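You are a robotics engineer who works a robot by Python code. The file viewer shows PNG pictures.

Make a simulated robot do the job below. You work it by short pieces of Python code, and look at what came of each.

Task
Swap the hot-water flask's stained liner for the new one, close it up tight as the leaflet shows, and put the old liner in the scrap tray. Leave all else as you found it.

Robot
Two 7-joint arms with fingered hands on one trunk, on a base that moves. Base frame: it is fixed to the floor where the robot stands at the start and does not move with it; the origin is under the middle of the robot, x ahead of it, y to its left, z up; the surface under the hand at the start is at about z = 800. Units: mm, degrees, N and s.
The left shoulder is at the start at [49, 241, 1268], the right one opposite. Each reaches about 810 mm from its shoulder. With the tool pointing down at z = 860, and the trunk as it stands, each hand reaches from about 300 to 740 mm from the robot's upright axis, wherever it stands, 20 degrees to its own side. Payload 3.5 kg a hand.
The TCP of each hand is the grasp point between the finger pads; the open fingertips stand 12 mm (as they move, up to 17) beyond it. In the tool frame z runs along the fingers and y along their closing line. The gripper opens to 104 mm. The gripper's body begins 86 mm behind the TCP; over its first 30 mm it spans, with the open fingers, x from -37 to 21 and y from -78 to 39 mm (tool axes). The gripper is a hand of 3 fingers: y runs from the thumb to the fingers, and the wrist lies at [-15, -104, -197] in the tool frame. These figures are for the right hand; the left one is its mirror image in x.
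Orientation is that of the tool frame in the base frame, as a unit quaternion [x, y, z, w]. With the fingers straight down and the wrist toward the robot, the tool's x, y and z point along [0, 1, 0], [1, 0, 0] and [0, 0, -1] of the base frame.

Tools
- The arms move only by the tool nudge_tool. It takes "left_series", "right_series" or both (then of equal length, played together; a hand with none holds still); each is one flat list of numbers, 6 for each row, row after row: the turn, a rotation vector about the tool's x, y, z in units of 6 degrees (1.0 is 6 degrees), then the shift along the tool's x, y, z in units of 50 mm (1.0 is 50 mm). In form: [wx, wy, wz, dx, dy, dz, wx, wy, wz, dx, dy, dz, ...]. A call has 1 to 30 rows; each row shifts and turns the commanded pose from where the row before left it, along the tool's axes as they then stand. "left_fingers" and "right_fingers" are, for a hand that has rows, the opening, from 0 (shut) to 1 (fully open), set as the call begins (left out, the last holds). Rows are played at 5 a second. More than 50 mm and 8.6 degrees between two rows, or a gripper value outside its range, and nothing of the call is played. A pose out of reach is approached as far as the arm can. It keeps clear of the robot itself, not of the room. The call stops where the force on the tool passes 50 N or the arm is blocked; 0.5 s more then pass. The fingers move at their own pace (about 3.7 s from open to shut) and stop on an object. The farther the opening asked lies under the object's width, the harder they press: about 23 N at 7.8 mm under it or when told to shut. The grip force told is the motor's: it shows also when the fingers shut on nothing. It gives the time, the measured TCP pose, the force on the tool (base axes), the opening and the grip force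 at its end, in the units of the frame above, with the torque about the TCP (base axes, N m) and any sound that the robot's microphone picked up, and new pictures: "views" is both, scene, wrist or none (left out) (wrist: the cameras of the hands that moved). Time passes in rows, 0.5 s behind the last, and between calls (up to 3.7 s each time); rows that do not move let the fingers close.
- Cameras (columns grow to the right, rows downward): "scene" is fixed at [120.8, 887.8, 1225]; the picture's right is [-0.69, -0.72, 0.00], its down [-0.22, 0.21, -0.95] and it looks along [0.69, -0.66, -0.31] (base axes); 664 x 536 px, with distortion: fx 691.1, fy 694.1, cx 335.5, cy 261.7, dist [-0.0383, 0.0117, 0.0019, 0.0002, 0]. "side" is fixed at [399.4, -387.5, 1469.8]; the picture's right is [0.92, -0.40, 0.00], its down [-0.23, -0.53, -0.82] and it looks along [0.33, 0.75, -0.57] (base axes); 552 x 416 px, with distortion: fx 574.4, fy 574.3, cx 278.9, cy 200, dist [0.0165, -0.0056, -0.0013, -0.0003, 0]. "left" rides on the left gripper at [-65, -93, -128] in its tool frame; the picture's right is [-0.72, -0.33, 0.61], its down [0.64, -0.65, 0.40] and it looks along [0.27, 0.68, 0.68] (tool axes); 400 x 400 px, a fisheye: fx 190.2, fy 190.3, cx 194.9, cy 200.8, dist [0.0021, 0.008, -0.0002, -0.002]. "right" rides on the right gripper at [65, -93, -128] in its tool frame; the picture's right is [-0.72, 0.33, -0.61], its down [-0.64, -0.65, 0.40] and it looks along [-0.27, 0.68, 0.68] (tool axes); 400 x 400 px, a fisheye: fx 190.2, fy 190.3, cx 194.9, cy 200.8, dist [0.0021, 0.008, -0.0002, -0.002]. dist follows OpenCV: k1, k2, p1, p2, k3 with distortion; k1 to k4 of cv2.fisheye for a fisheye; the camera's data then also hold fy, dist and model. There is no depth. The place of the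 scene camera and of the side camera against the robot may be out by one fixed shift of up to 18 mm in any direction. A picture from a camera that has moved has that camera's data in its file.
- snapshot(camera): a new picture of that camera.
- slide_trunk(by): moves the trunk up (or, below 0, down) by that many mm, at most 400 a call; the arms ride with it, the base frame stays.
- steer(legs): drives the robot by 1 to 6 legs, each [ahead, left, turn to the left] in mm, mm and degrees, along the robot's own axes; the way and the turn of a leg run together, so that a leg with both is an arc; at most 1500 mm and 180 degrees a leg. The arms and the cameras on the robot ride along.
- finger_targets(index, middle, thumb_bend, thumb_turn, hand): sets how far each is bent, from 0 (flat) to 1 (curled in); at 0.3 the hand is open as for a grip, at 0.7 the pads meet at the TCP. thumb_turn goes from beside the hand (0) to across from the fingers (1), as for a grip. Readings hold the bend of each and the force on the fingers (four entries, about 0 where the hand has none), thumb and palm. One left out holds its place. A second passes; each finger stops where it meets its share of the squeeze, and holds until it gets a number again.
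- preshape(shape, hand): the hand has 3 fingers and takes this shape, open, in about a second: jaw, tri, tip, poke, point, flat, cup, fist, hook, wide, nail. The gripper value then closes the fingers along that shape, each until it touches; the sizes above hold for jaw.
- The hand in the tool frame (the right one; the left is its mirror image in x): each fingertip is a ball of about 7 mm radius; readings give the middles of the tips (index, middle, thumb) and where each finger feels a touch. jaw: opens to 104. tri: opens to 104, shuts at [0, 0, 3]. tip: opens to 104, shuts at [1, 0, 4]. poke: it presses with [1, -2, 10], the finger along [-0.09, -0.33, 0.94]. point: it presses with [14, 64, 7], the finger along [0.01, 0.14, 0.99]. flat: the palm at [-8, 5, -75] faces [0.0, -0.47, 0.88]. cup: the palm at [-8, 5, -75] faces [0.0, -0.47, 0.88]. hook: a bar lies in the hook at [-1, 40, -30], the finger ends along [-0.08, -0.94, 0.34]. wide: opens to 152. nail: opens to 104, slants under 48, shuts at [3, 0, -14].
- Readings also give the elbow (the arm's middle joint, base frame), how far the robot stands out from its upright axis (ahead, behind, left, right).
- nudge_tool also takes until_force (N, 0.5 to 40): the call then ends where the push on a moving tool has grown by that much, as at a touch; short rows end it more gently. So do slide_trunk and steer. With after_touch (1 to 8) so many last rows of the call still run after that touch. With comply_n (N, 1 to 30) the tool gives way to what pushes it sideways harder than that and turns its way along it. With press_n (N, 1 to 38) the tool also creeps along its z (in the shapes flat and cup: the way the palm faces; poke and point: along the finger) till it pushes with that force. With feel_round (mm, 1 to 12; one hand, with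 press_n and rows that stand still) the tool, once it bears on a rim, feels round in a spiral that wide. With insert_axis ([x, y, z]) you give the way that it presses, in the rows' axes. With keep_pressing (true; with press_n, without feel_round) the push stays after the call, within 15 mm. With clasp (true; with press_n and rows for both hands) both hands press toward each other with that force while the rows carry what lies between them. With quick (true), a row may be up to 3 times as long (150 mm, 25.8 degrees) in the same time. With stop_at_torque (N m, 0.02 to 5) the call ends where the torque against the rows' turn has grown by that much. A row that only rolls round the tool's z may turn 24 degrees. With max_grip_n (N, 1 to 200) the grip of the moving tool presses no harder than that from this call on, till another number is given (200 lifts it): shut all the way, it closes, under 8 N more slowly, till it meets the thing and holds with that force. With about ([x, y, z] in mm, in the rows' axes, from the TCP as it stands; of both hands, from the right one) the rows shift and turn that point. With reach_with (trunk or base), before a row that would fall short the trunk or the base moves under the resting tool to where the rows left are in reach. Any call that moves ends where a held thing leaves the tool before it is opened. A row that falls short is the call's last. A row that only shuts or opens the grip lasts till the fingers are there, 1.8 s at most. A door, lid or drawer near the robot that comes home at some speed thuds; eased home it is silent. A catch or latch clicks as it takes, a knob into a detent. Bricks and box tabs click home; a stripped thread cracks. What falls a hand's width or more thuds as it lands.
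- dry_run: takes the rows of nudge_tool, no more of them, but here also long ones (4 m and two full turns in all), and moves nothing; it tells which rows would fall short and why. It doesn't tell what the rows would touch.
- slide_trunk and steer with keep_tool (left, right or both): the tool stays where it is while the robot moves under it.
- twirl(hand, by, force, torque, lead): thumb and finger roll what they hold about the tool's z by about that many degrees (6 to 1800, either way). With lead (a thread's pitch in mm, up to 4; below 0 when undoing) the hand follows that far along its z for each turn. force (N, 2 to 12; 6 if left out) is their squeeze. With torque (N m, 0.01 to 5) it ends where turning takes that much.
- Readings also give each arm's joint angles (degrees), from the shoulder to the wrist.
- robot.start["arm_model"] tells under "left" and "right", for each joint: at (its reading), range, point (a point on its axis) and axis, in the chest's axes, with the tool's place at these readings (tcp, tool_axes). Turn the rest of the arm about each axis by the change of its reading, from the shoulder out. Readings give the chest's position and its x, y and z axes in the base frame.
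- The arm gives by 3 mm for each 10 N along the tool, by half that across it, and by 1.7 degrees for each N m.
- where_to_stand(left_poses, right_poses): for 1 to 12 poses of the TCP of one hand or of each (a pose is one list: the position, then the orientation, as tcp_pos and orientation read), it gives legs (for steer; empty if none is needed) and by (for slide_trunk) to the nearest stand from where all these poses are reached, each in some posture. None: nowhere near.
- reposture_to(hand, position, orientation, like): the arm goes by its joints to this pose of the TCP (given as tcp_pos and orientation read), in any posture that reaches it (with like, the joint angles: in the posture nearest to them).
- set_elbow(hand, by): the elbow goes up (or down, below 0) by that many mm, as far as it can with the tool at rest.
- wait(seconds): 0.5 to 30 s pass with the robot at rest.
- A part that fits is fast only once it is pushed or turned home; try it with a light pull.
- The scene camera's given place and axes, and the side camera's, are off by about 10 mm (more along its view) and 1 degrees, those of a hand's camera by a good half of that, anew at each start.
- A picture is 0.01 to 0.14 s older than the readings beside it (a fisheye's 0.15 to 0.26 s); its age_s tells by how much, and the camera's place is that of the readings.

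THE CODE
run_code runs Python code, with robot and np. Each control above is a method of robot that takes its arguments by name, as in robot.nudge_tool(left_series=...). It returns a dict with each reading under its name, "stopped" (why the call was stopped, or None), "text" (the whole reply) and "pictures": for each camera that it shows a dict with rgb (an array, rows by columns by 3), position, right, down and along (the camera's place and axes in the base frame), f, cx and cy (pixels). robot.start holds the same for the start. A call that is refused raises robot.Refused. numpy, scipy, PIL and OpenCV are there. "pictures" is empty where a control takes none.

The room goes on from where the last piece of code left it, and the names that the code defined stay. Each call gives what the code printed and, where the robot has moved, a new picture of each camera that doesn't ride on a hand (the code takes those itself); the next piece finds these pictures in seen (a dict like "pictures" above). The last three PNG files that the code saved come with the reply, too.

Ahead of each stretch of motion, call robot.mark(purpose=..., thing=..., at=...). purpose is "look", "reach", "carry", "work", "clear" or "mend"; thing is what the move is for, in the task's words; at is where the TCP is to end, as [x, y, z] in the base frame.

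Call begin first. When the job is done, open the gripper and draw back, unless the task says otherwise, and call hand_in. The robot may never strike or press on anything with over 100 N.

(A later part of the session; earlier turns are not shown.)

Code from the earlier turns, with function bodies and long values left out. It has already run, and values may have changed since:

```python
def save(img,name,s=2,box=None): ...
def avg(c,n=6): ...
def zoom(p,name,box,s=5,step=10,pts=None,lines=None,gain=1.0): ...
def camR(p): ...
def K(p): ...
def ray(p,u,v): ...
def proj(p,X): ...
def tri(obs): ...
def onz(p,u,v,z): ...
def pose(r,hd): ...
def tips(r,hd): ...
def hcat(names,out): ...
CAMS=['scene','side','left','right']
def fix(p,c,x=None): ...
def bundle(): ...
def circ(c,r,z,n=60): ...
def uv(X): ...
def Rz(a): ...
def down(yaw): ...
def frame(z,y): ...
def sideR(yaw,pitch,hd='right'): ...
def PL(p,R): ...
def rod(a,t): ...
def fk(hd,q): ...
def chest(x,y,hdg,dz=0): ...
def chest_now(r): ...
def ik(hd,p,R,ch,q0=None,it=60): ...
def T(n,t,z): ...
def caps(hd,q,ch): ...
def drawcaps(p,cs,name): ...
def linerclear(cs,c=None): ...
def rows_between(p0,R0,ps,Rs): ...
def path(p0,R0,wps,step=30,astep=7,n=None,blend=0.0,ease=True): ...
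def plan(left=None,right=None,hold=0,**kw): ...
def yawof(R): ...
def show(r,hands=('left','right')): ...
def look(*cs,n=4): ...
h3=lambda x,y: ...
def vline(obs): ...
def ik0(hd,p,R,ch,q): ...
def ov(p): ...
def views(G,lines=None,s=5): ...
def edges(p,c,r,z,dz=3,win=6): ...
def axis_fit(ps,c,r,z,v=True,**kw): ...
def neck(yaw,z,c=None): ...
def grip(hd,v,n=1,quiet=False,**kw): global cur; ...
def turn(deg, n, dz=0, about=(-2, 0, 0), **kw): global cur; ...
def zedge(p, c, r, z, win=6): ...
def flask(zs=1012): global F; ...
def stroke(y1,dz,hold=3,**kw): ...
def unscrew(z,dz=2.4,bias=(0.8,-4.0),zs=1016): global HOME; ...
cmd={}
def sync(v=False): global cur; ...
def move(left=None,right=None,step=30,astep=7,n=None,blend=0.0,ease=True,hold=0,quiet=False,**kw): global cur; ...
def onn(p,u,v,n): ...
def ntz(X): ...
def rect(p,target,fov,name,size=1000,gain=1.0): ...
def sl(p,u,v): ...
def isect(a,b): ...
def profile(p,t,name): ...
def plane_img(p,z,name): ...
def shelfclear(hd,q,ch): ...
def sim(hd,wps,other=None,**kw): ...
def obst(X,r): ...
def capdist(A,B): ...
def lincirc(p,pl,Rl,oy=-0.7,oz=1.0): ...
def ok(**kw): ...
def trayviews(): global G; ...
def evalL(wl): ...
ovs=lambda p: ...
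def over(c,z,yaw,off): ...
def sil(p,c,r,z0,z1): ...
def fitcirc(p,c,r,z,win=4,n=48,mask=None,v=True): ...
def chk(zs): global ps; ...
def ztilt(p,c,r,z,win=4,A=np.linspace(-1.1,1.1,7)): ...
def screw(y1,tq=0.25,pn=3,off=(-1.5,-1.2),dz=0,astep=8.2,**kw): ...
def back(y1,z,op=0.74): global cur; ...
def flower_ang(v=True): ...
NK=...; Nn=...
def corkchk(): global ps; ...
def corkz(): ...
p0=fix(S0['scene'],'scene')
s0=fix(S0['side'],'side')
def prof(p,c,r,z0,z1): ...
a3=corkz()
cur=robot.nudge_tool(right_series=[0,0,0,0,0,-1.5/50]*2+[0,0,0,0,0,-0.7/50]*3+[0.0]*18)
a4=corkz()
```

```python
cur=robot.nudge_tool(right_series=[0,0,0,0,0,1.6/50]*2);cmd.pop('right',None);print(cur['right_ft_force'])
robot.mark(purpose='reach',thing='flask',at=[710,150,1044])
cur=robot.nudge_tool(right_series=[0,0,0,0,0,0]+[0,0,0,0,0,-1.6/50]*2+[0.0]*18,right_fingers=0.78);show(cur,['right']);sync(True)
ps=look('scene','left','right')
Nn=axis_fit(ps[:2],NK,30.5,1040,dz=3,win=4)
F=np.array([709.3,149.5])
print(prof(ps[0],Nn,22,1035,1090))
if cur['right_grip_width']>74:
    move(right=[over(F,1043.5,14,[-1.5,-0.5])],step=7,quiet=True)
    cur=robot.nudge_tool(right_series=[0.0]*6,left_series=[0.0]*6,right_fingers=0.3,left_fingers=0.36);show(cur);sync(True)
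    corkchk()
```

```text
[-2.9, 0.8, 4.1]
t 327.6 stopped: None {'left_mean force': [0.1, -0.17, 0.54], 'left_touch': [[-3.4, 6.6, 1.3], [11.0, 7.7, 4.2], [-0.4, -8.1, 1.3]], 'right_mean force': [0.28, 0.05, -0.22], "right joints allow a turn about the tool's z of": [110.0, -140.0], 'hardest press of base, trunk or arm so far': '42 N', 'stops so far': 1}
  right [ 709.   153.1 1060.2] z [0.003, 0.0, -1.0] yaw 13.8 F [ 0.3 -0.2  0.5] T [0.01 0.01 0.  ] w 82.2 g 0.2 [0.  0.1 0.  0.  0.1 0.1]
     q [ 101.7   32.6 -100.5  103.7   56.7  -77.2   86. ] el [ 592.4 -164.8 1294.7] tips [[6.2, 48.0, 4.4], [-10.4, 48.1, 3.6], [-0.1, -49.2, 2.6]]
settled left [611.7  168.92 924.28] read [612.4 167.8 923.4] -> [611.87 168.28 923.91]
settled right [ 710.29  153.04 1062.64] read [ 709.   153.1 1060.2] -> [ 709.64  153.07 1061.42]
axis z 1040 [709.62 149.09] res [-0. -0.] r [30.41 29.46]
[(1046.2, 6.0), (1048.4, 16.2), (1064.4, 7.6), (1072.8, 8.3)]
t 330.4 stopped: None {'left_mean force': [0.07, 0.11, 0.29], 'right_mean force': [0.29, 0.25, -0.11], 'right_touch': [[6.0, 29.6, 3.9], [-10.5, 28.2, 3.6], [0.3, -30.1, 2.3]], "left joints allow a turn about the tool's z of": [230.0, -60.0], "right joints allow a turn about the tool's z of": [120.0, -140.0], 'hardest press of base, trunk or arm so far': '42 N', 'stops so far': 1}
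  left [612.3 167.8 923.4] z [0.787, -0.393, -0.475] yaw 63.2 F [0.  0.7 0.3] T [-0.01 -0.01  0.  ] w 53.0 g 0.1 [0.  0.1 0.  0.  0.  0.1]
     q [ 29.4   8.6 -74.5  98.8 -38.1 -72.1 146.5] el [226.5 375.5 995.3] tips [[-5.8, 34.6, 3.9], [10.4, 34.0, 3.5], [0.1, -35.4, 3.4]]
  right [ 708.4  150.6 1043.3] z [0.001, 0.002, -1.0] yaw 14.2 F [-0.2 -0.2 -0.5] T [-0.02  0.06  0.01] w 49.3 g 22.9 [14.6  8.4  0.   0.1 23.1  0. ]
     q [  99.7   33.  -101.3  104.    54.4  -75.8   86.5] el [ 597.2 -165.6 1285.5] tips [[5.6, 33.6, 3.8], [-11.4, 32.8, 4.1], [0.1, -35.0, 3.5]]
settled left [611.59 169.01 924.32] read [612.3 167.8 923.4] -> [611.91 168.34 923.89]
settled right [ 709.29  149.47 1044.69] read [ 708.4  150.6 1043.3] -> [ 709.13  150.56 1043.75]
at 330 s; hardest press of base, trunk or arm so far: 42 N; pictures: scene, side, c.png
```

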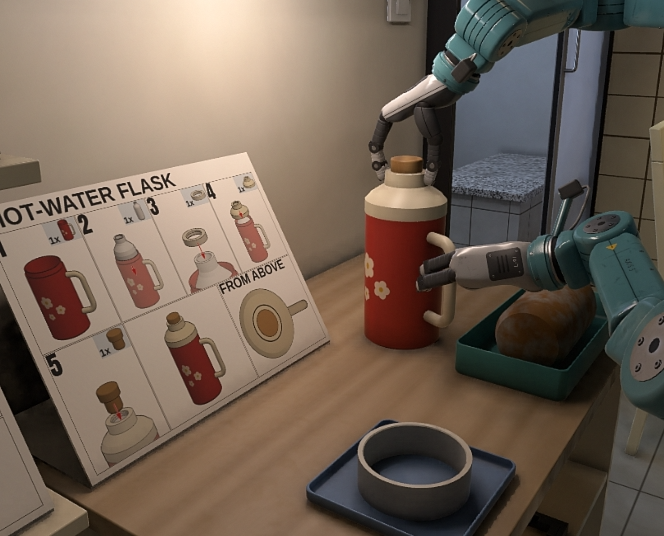

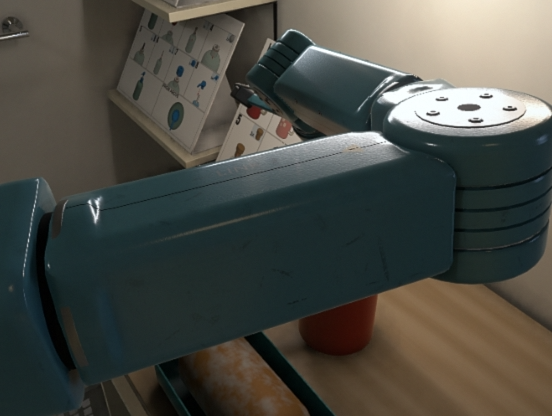

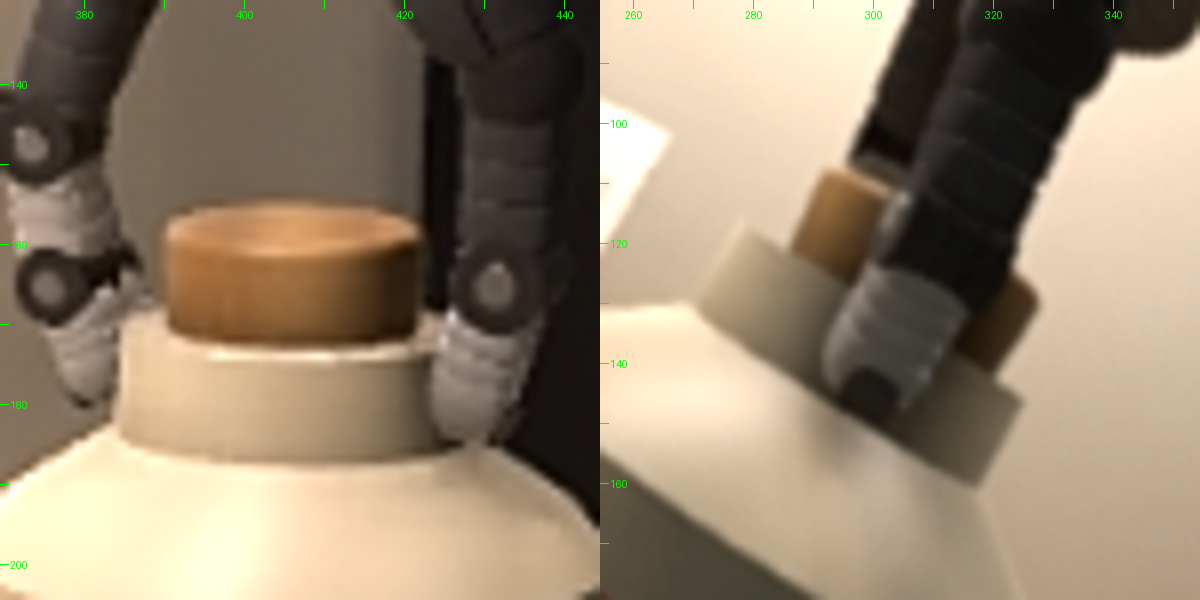

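```python
pl,Rl=pose(cur,'left');p,R=pose(cur,'right')
off=R.inv().apply(np.r_[F,p[2]]-p)[:2];print(off)
O=np.array([847.5,170.0])
wl=[(pl+Rl.apply([0,0,-50]),None),(pl+Rl.apply([0,0,-70])+[0,50,0],None)]
wr=[(p+[0,0,18],down(14)),over(O,p[2]+20,31,off),over(O,p[2]+10,31,off)]
print(wl,ok(left=wl,step=15,blend=.6),ok(right=wr,step=12,blend=.8))
sim('right',wr,step=20,blend=.8)
sim('left',wl,step=20,blend=.6)
```

```text
[-1.06 -0.1 ]
[(array([572.54, 188.06, 947.58]), None), (array([556.8 , 245.95, 957.06]), None)] True True
right [ 712.  151. 1051.] [ 100.   33. -101.  103.   56.  -76.   86.] 0.0 [ 597. -165. 1288.] liner 264 shelf 142
right [ 740.  155. 1062.] [ 101.   33. -100.   97.   58.  -71.   76.] 0.0 [ 596. -165. 1291.] liner 284 shelf 115
right [ 778.  161. 1063.] [100.  31. -99.  86.  62. -64.  64.] 0.0 [ 597. -157. 1288.] liner 306 shelf 95
right [ 817.  166. 1063.] [ 99.  28. -98.  74.  68. -58.  49.] 0.0 [ 598. -140. 1282.] liner 331 shelf 85
right [ 843.  170. 1057.] [ 97.  25. -97.  63.  73. -54.  37.] 0.0 [ 598. -123. 1273.] liner 347 shelf 91
right [ 847.  171. 1054.] [ 96.  24. -97.  61.  74. -54.  36.] 0.0 [ 598. -119. 1271.] liner 348 shelf 94
left [605. 172. 928.] [ 29.  10. -74. 102. -38. -73. 146.] 0.0 [223. 379. 995.] liner 109 shelf 428
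left [579. 186. 943.] [ 27.  15. -75. 110. -38. -76. 144.] 0.0 [206. 398. 994.] liner 116 shelf 422
left [566. 213. 952.] [ 27.  20. -73. 116. -36. -76. 143.] 0.0 [191. 424. 999.] liner 87 shelf 418
left [558. 240. 956.] [ 27.  26. -72. 120. -34. -75. 143.] 0.0 [ 178.  448. 1007.] liner 59 shelf 415
left [557. 246. 957.] [ 27.  27. -72. 121. -34. -75. 143.] 0.0 [ 175.  452. 1009.] liner 53 shelf 414
at 330 s; hardest press of base, trunk or arm so far: 42 N; pictures: scene, side
```

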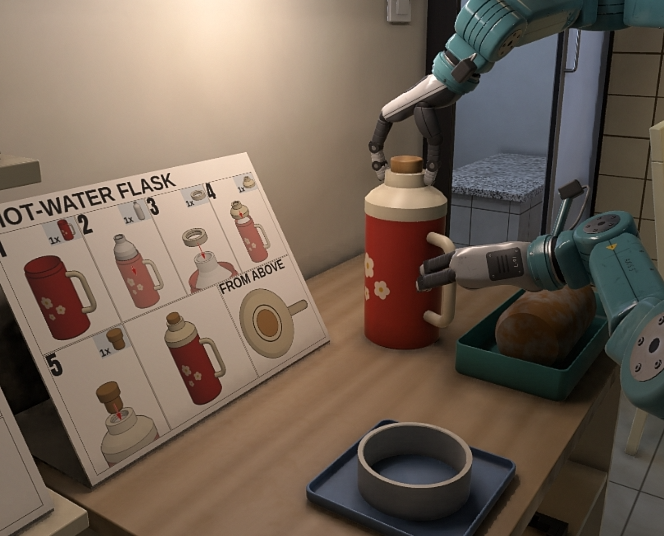

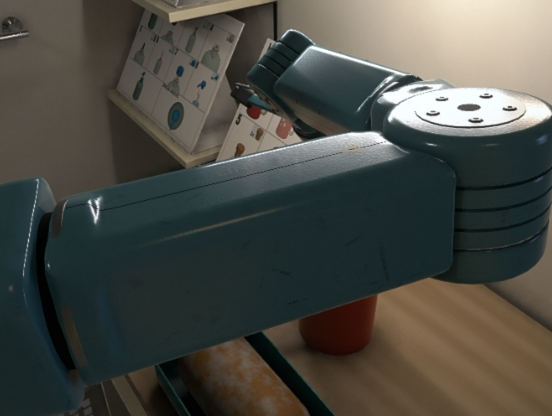

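```python
robot.mark(purpose='carry',thing='flask',at=[847,171,1044])
wl=[(pl+Rl.apply([0,0,-70])+[0,10,0],None)]
z0=p[2]
if ok(left=wl,right=[(p+[0,0,20],down(14))],n=7):
    move(left=wl,right=[(p+[0,0,20],down(14))],n=7)
    sync(True);g=look('scene')[0];zs=zedge(g,F,57.7,1007,6);print('skirt bottom now',zs)
    if not cur['stopped'] and cur['right_ft_force'][2]<-3.5 and zs>1001:
        wr=[over(O+[-15,-2],z0+17,29.5,off),over(O,z0+8,31,off)]
        move(right=wr,step=14,blend=.8,quiet=True);show(cur,['right'])
        if not cur['stopped']:
            wgt=-cur['right_ft_force'][2];sync(True)
            cur=robot.nudge_tool(right_series=[0,0,0,0,0,2.5/50]*8,until_force=float(wgt+1));cmd.pop('right',None);show(cur,['right'])
```

```text
t 332.1 stopped: None {'right_touch': [[6.0, 29.1, 4.3], [-10.8, 27.9, 3.9], [-0.1, -31.0, 3.1]], "left joints allow a turn about the tool's z of": [360.0, -80.0], "right joints allow a turn about the tool's z of": [110.0, -140.0], 'hardest press of base, trunk or arm so far': '42 N', 'stops so far': 1}
  left [558.1 204.6 956.5] z [0.787, -0.396, -0.473] yaw 63.1 F [-0.2 -0.1 -0.4] T [ 0.02  0.   -0.01] w 53.2 g 0.0 [0.1 0.  0.1 0.  0.  0. ]
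     q [ 26.   19.4 -73.8 117.7 -37.1 -78.2 141.7] el [187.5 417.3 997. ] tips [[-5.8, 34.6, 3.9], [10.4, 34.0, 3.5], [0.1, -35.4, 3.4]]
  right [ 710.   150.7 1061.2] z [-0.001, -0.002, -1.0] yaw 14.2 F [-0.5 -0.3 -6.5] T [ 0.05 -0.03 -0.01] w 49.0 g 22.8 [14.1  8.   0.   0.1 22.4  0.1]
     q [101.3  33.4 -99.8 104.2  56.6 -77.2  85. ] el [ 595.1 -168.6 1289.5] tips [[5.6, 33.6, 3.8], [-10.6, 31.9, 4.2], [0.1, -35.0, 3.5]]
settled left [557.17 205.78 956.54] read [558.1 204.6 956.5] -> [557.21 205.57 956.79]
settled right [ 710.3   150.58 1062.86] read [ 710.   150.7 1061.2] -> [ 709.64  150.6  1062.89]
skirt bottom now 1009.33
t 335.1 stopped: None {'right_touch': [[5.6, 28.8, 4.3], [-10.8, 27.8, 3.3], [0.0, -30.8, 3.2]], "right joints allow a turn about the tool's z of": [60.0, -40.0], 'hardest press of base, trunk or arm so far': '42 N', 'stops so far': 1}
  right [ 846.2  170.7 1050.3] z [-0.001, 0.007, -1.0] yaw 30.8 F [-0.8  0.2 -7.1] T [ 0.02 -0.03 -0.02] w 49.0 g 22.6 [13.7  8.5  0.   0.  22.5  0. ]
     q [ 95.3  24.7 -95.3  61.6  72.3 -53.8  36. ] el [ 595.3 -121.1 1269.4] tips [[5.6, 33.6, 3.8], [-10.6, 31.9, 4.2], [0.1, -35.0, 3.5]]
settled left [557.46 205.68 956.24] read [558.4 204.5 956.3] -> [557.57 205.33 956.53]
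settled right [ 846.82  170.09 1051.96] read [ 846.2  170.7 1050.3] -> [ 846.77  170.68 1051.44]
t 337.1 stopped: stopped in row 7 (right hand): the force on the tool changed by as much as was asked; the commanded pose now lies on the row's line, as far along as the tool got {'right_touch': [[6.1, 28.9, 4.5], [-9.9, 28.2, 4.1], [-1.2, -30.8, 2.1]], "right joints allow a turn about the tool's z of": [60.0, -40.0], 'hardest press of base, trunk or arm so far': '42 N', 'stops so far': 1, 'stopped in row 7 (right hand)': "the force on the tool changed by as much as was asked; the commanded pose now lies on the row's line, as far along as the tool got"}
  right [ 848.4  169.5 1043.6] z [-0.006, 0.001, -1.0] yaw 30.8 F [-0.1 -0.7 -3.6] T [ 0.   -0.04  0.01] w 49.0 g 22.7 [14.1  8.2  0.   0.  22.8  0. ]
     q [ 94.3  24.1 -95.   60.3  72.2 -53.6  35.2] el [ 598.4 -121.4 1259.6] tips [[5.6, 33.6, 3.8], [-10.6, 31.9, 4.2], [-0.8, -34.9, 3.1]]
at 337 s; hardest press of base, trunk or arm so far: 42 N; pictures: scene, side
```

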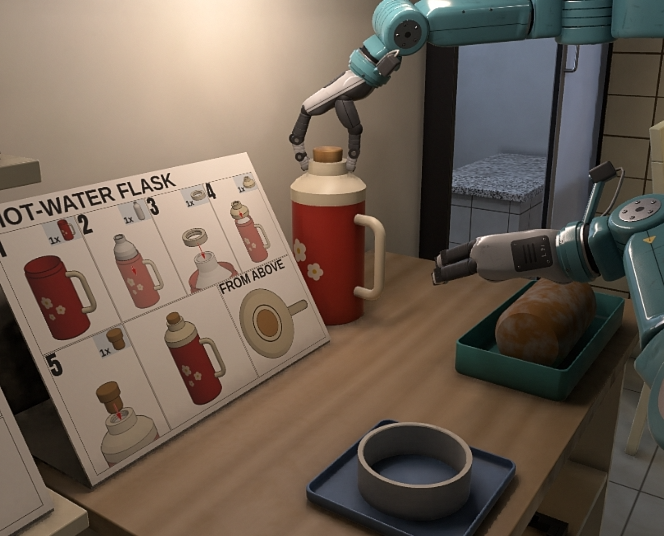

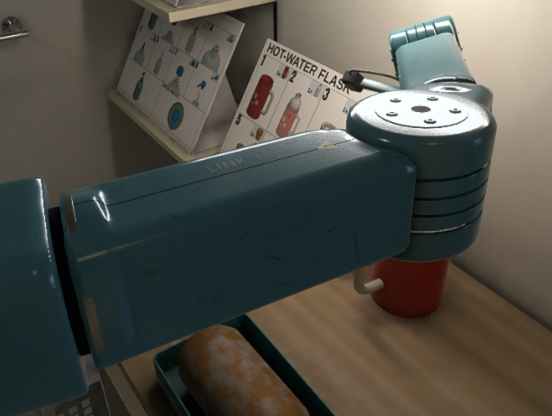

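```python
robot.mark(purpose='clear',thing='flask',at=[660,-60,1085])
sync();p,R=pose(cur,'right')
w=[(p+[0,0,58],None),((780,120,1105),down(26)),((660,-60,1085),down(18))]
sim('right',w,step=28,blend=.5)
if ok(right=w,step=28,blend=.5):
    a=plan(right=w,step=28,blend=.5)['right_series']
    cur=robot.nudge_tool(right_series=[0,0,0,0,0,2.2/50]);print(cur['right_ft_force'])
    cur=robot.nudge_tool(right_series=[0.0]*24+a,right_fingers=0.8);cmd.pop('right',None);show(cur)
    G={c:fix(avg(c,6),c) for c in CAMS}
    def side_by(p,q,box,s,nm):
        zoom(p,'x.png',box,s,gain=1.2);zoom(q,'y.png',box,s,gain=1.2);hcat(['x.png','y.png'],nm)
    side_by(p0,G['scene'],(270,130,400,335),5,'c1.png');side_by(p0,G['scene'],(0,0,664,536),1.3,'c2.png');side_by(s0,G['side'],(0,0,552,416),1.5,'c3.png')
```

```text
right [ 848.  170. 1058.] [ 96.  24. -95.  61.  73. -55.  35.] 0.0 [ 598. -119. 1269.] liner 352 shelf 89
right [ 839.  163. 1100.] [100.  27. -94.  66.  74. -60.  36.] 0.0 [ 598. -132. 1291.] liner 368 shelf 47
right [ 798.  133. 1104.] [103.  36. -95.  85.  69. -64.  50.] 0.0 [ 594. -181. 1299.] liner 361 shelf 50
right [ 763.   95. 1102.] [104.  45. -96. 100.  66. -67.  58.] 0.0 [ 583. -227. 1301.] liner 366 shelf 74
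right [ 734.   51. 1097.] [105.  54. -97. 112.  63. -70.  63.] 0.0 [ 566. -272. 1298.] liner 383 shelf 104
right [ 705.    8. 1093.] [105.  63. -98. 122.  62. -72.  66.] 0.0 [ 541. -314. 1292.] liner 404 shelf 138
right [ 676.  -36. 1088.] [106.  73. -98. 131.  60. -73.  66.] 0.0 [ 507. -354. 1284.] liner 428 shelf 173
right [ 660.  -60. 1085.] [106.  79. -98. 136.  60. -73.  66.] 0.0 [ 484. -374. 1279.] liner 443 shelf 192
[-0.1, 0.3, 1.7]
t 344.1 stopped: None {"right joints allow a turn about the tool's z of": [110.0, -230.0], 'hardest press of base, trunk or arm so far': '42 N', 'stops so far': 1}
  left [557.9 204.3 956.6] z [0.787, -0.397, -0.473] yaw 63.0 F [ 0.2 -0.7 -1. ] T [ 0.02  0.   -0.01] w 53.2 g 0.0 [0.  0.1 0.  0.1 0.1 0. ]
     q [ 25.9  19.4 -73.9 117.2 -37.3 -77.8 142.2] el [189.7 419.5 998. ] tips [[-5.8, 34.6, 3.9], [10.4, 34.0, 3.5], [0.1, -35.4, 3.4]]
  right [ 656.4  -58.6 1077.9] z [0.002, 0.006, -1.0] yaw 18.0 F [ 0.   0.5 -0.3] T [0.04 0.02 0.01] w 84.0 g 0.2 [0.1 0.  0.  0.  0.1 0. ]
     q [101.7  79.4 -95.9 136.4  58.  -72.8  66.9] el [ 481.4 -375.5 1278.7] tips [[5.7, 48.0, 4.3], [-11.1, 49.2, 3.8], [-0.1, -49.8, 3.5]]
at 344 s; hardest press of base, trunk or arm so far: 42 N; pictures: scene, side, c1.png, c2.png, c3.png
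```

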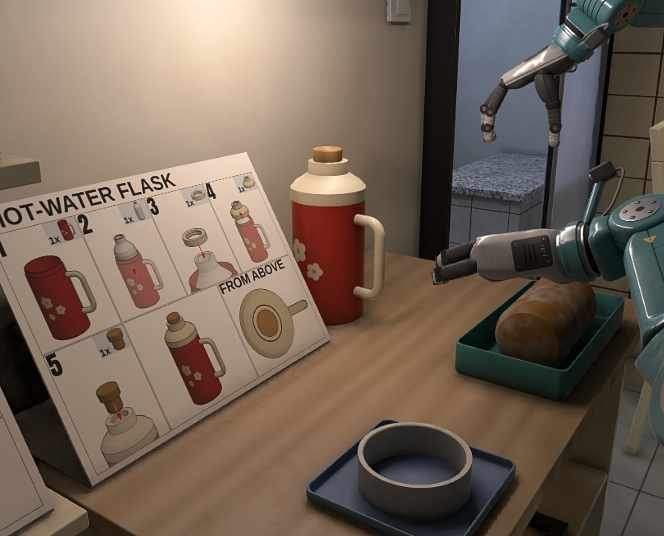

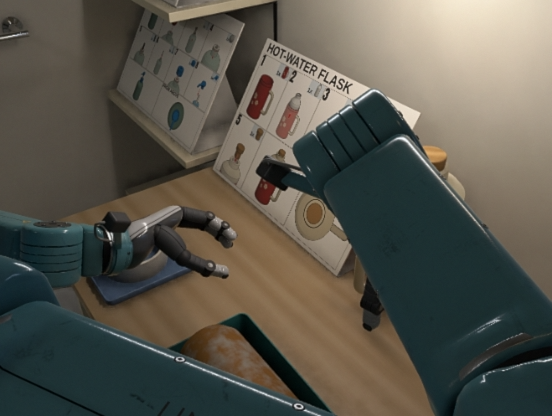

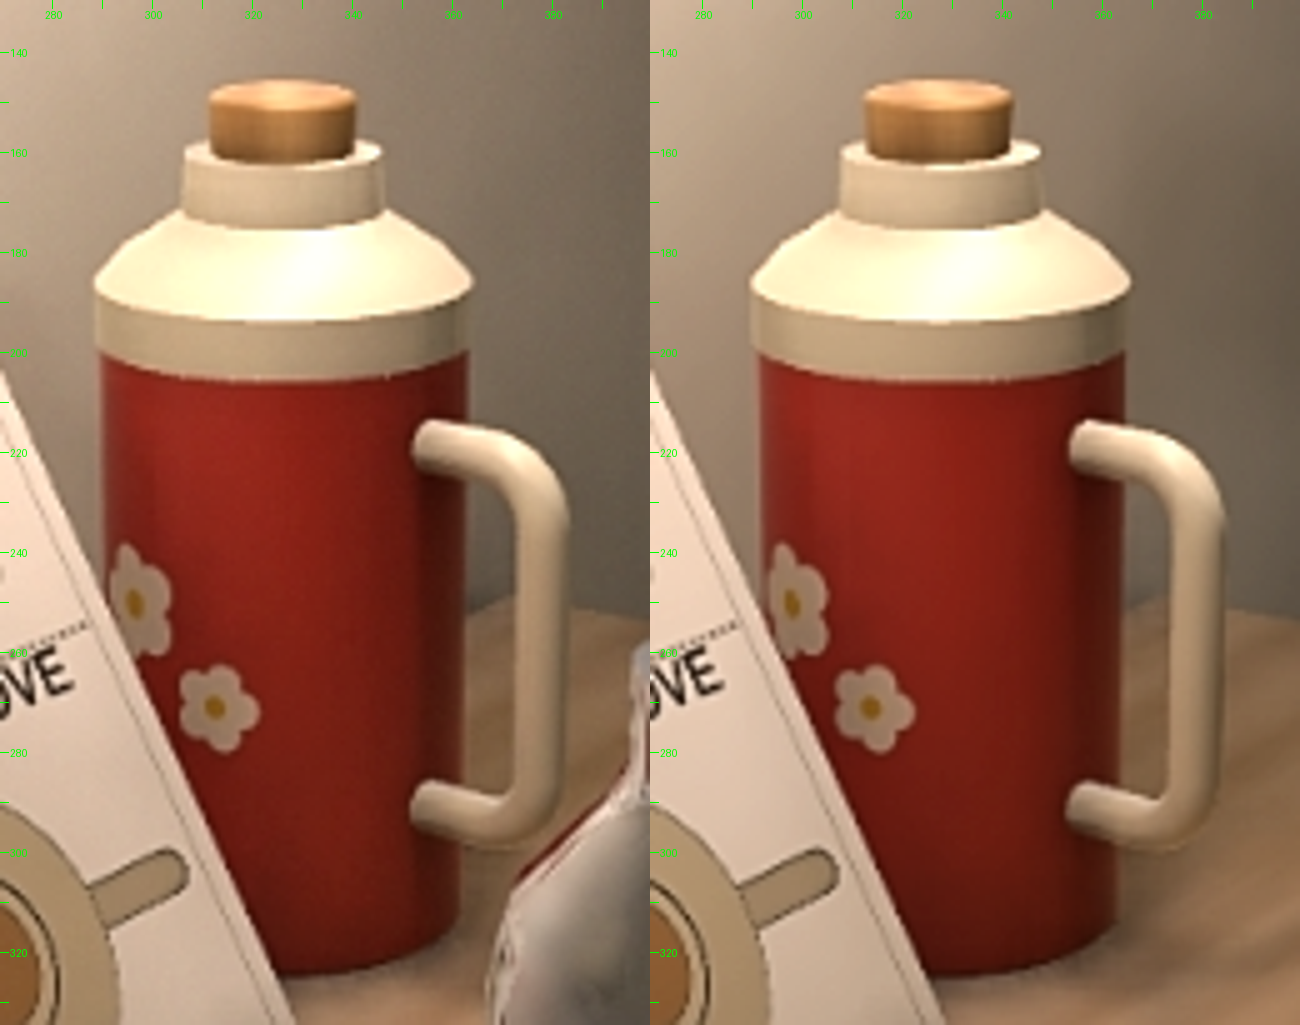

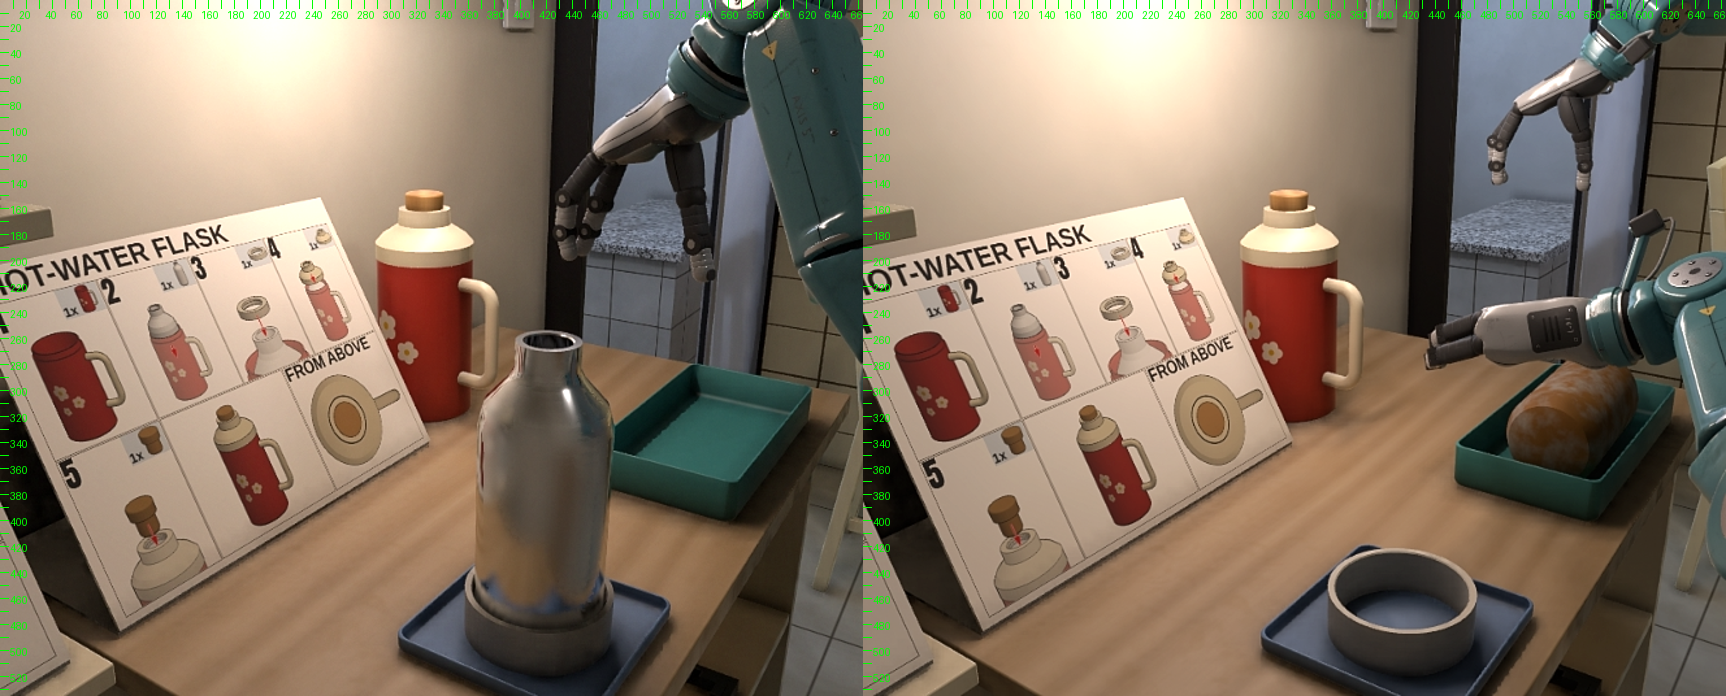

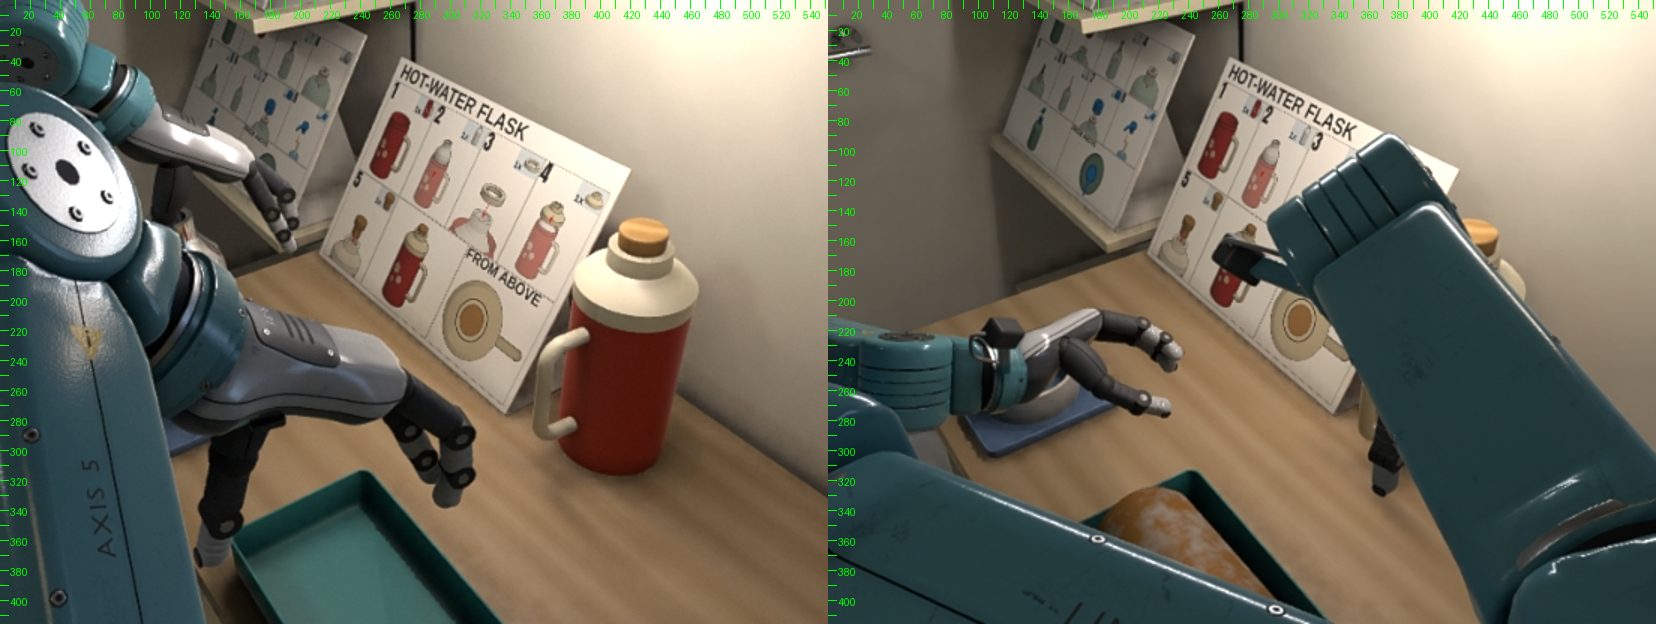

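```python
ps=look('scene','left','right',n=8)
Fe=axis_fit(ps,(847.5,170),56.6,975,dz=4,win=5)
for nm,p,c in (('start',p0,np.array([848.4,171])),('now',ps[0],Fe)):
    print(nm,'skirt bottom',zedge(p,c,57.7,991,3),'skirt top',zedge(p,c,57.7,1009,3),'cork',prof(p,c,22,1040,1085))
zoom(ps[1],'a.png',(0,0,400,400),2,step=0);zoom(ps[2],'b.png',(0,0,400,400),2,step=0);hcat(['a.png','b.png'],'c.png')
```

```text
axis z 975 [849.06 168.62] res [ 0.28 -0.52  0.38] r [56.24 55.9  57.41]
start skirt bottom 991.93 skirt top 1010.01 cork [(1049.0, 13.0), (1065.2, 9.0), (1073.8, 8.6)]
now skirt bottom 991.34 skirt top 1009.38 cork [(1046.6, 6.0), (1048.8, 17.4), (1065.0, 8.3), (1073.6, 10.0)]
at 344 s; hardest press of base, trunk or arm so far: 42 N; pictures: c.png
```

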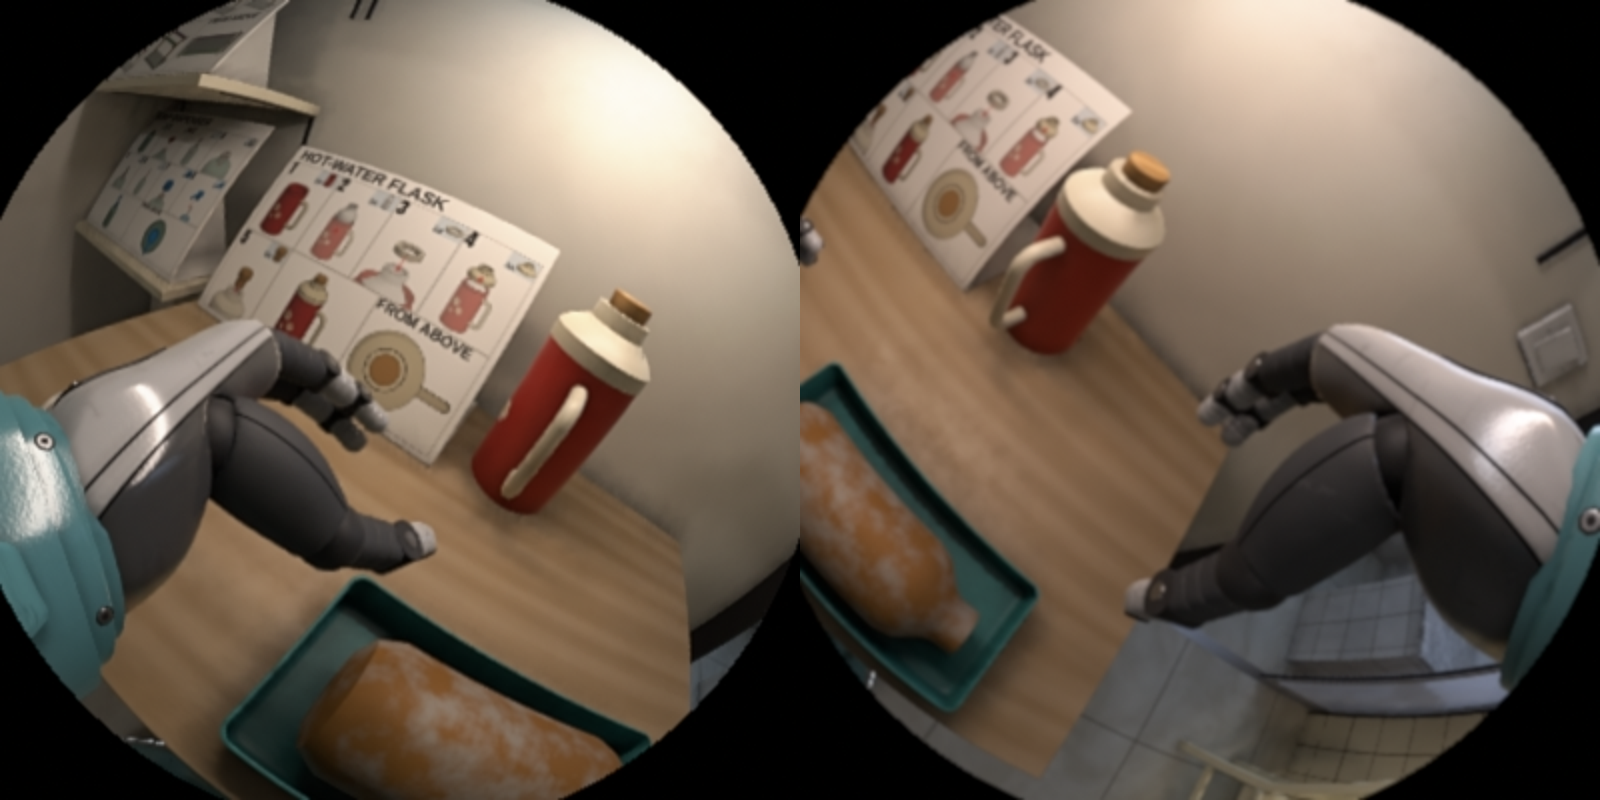

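Request:
hand_in()

```text
Handed in.
```

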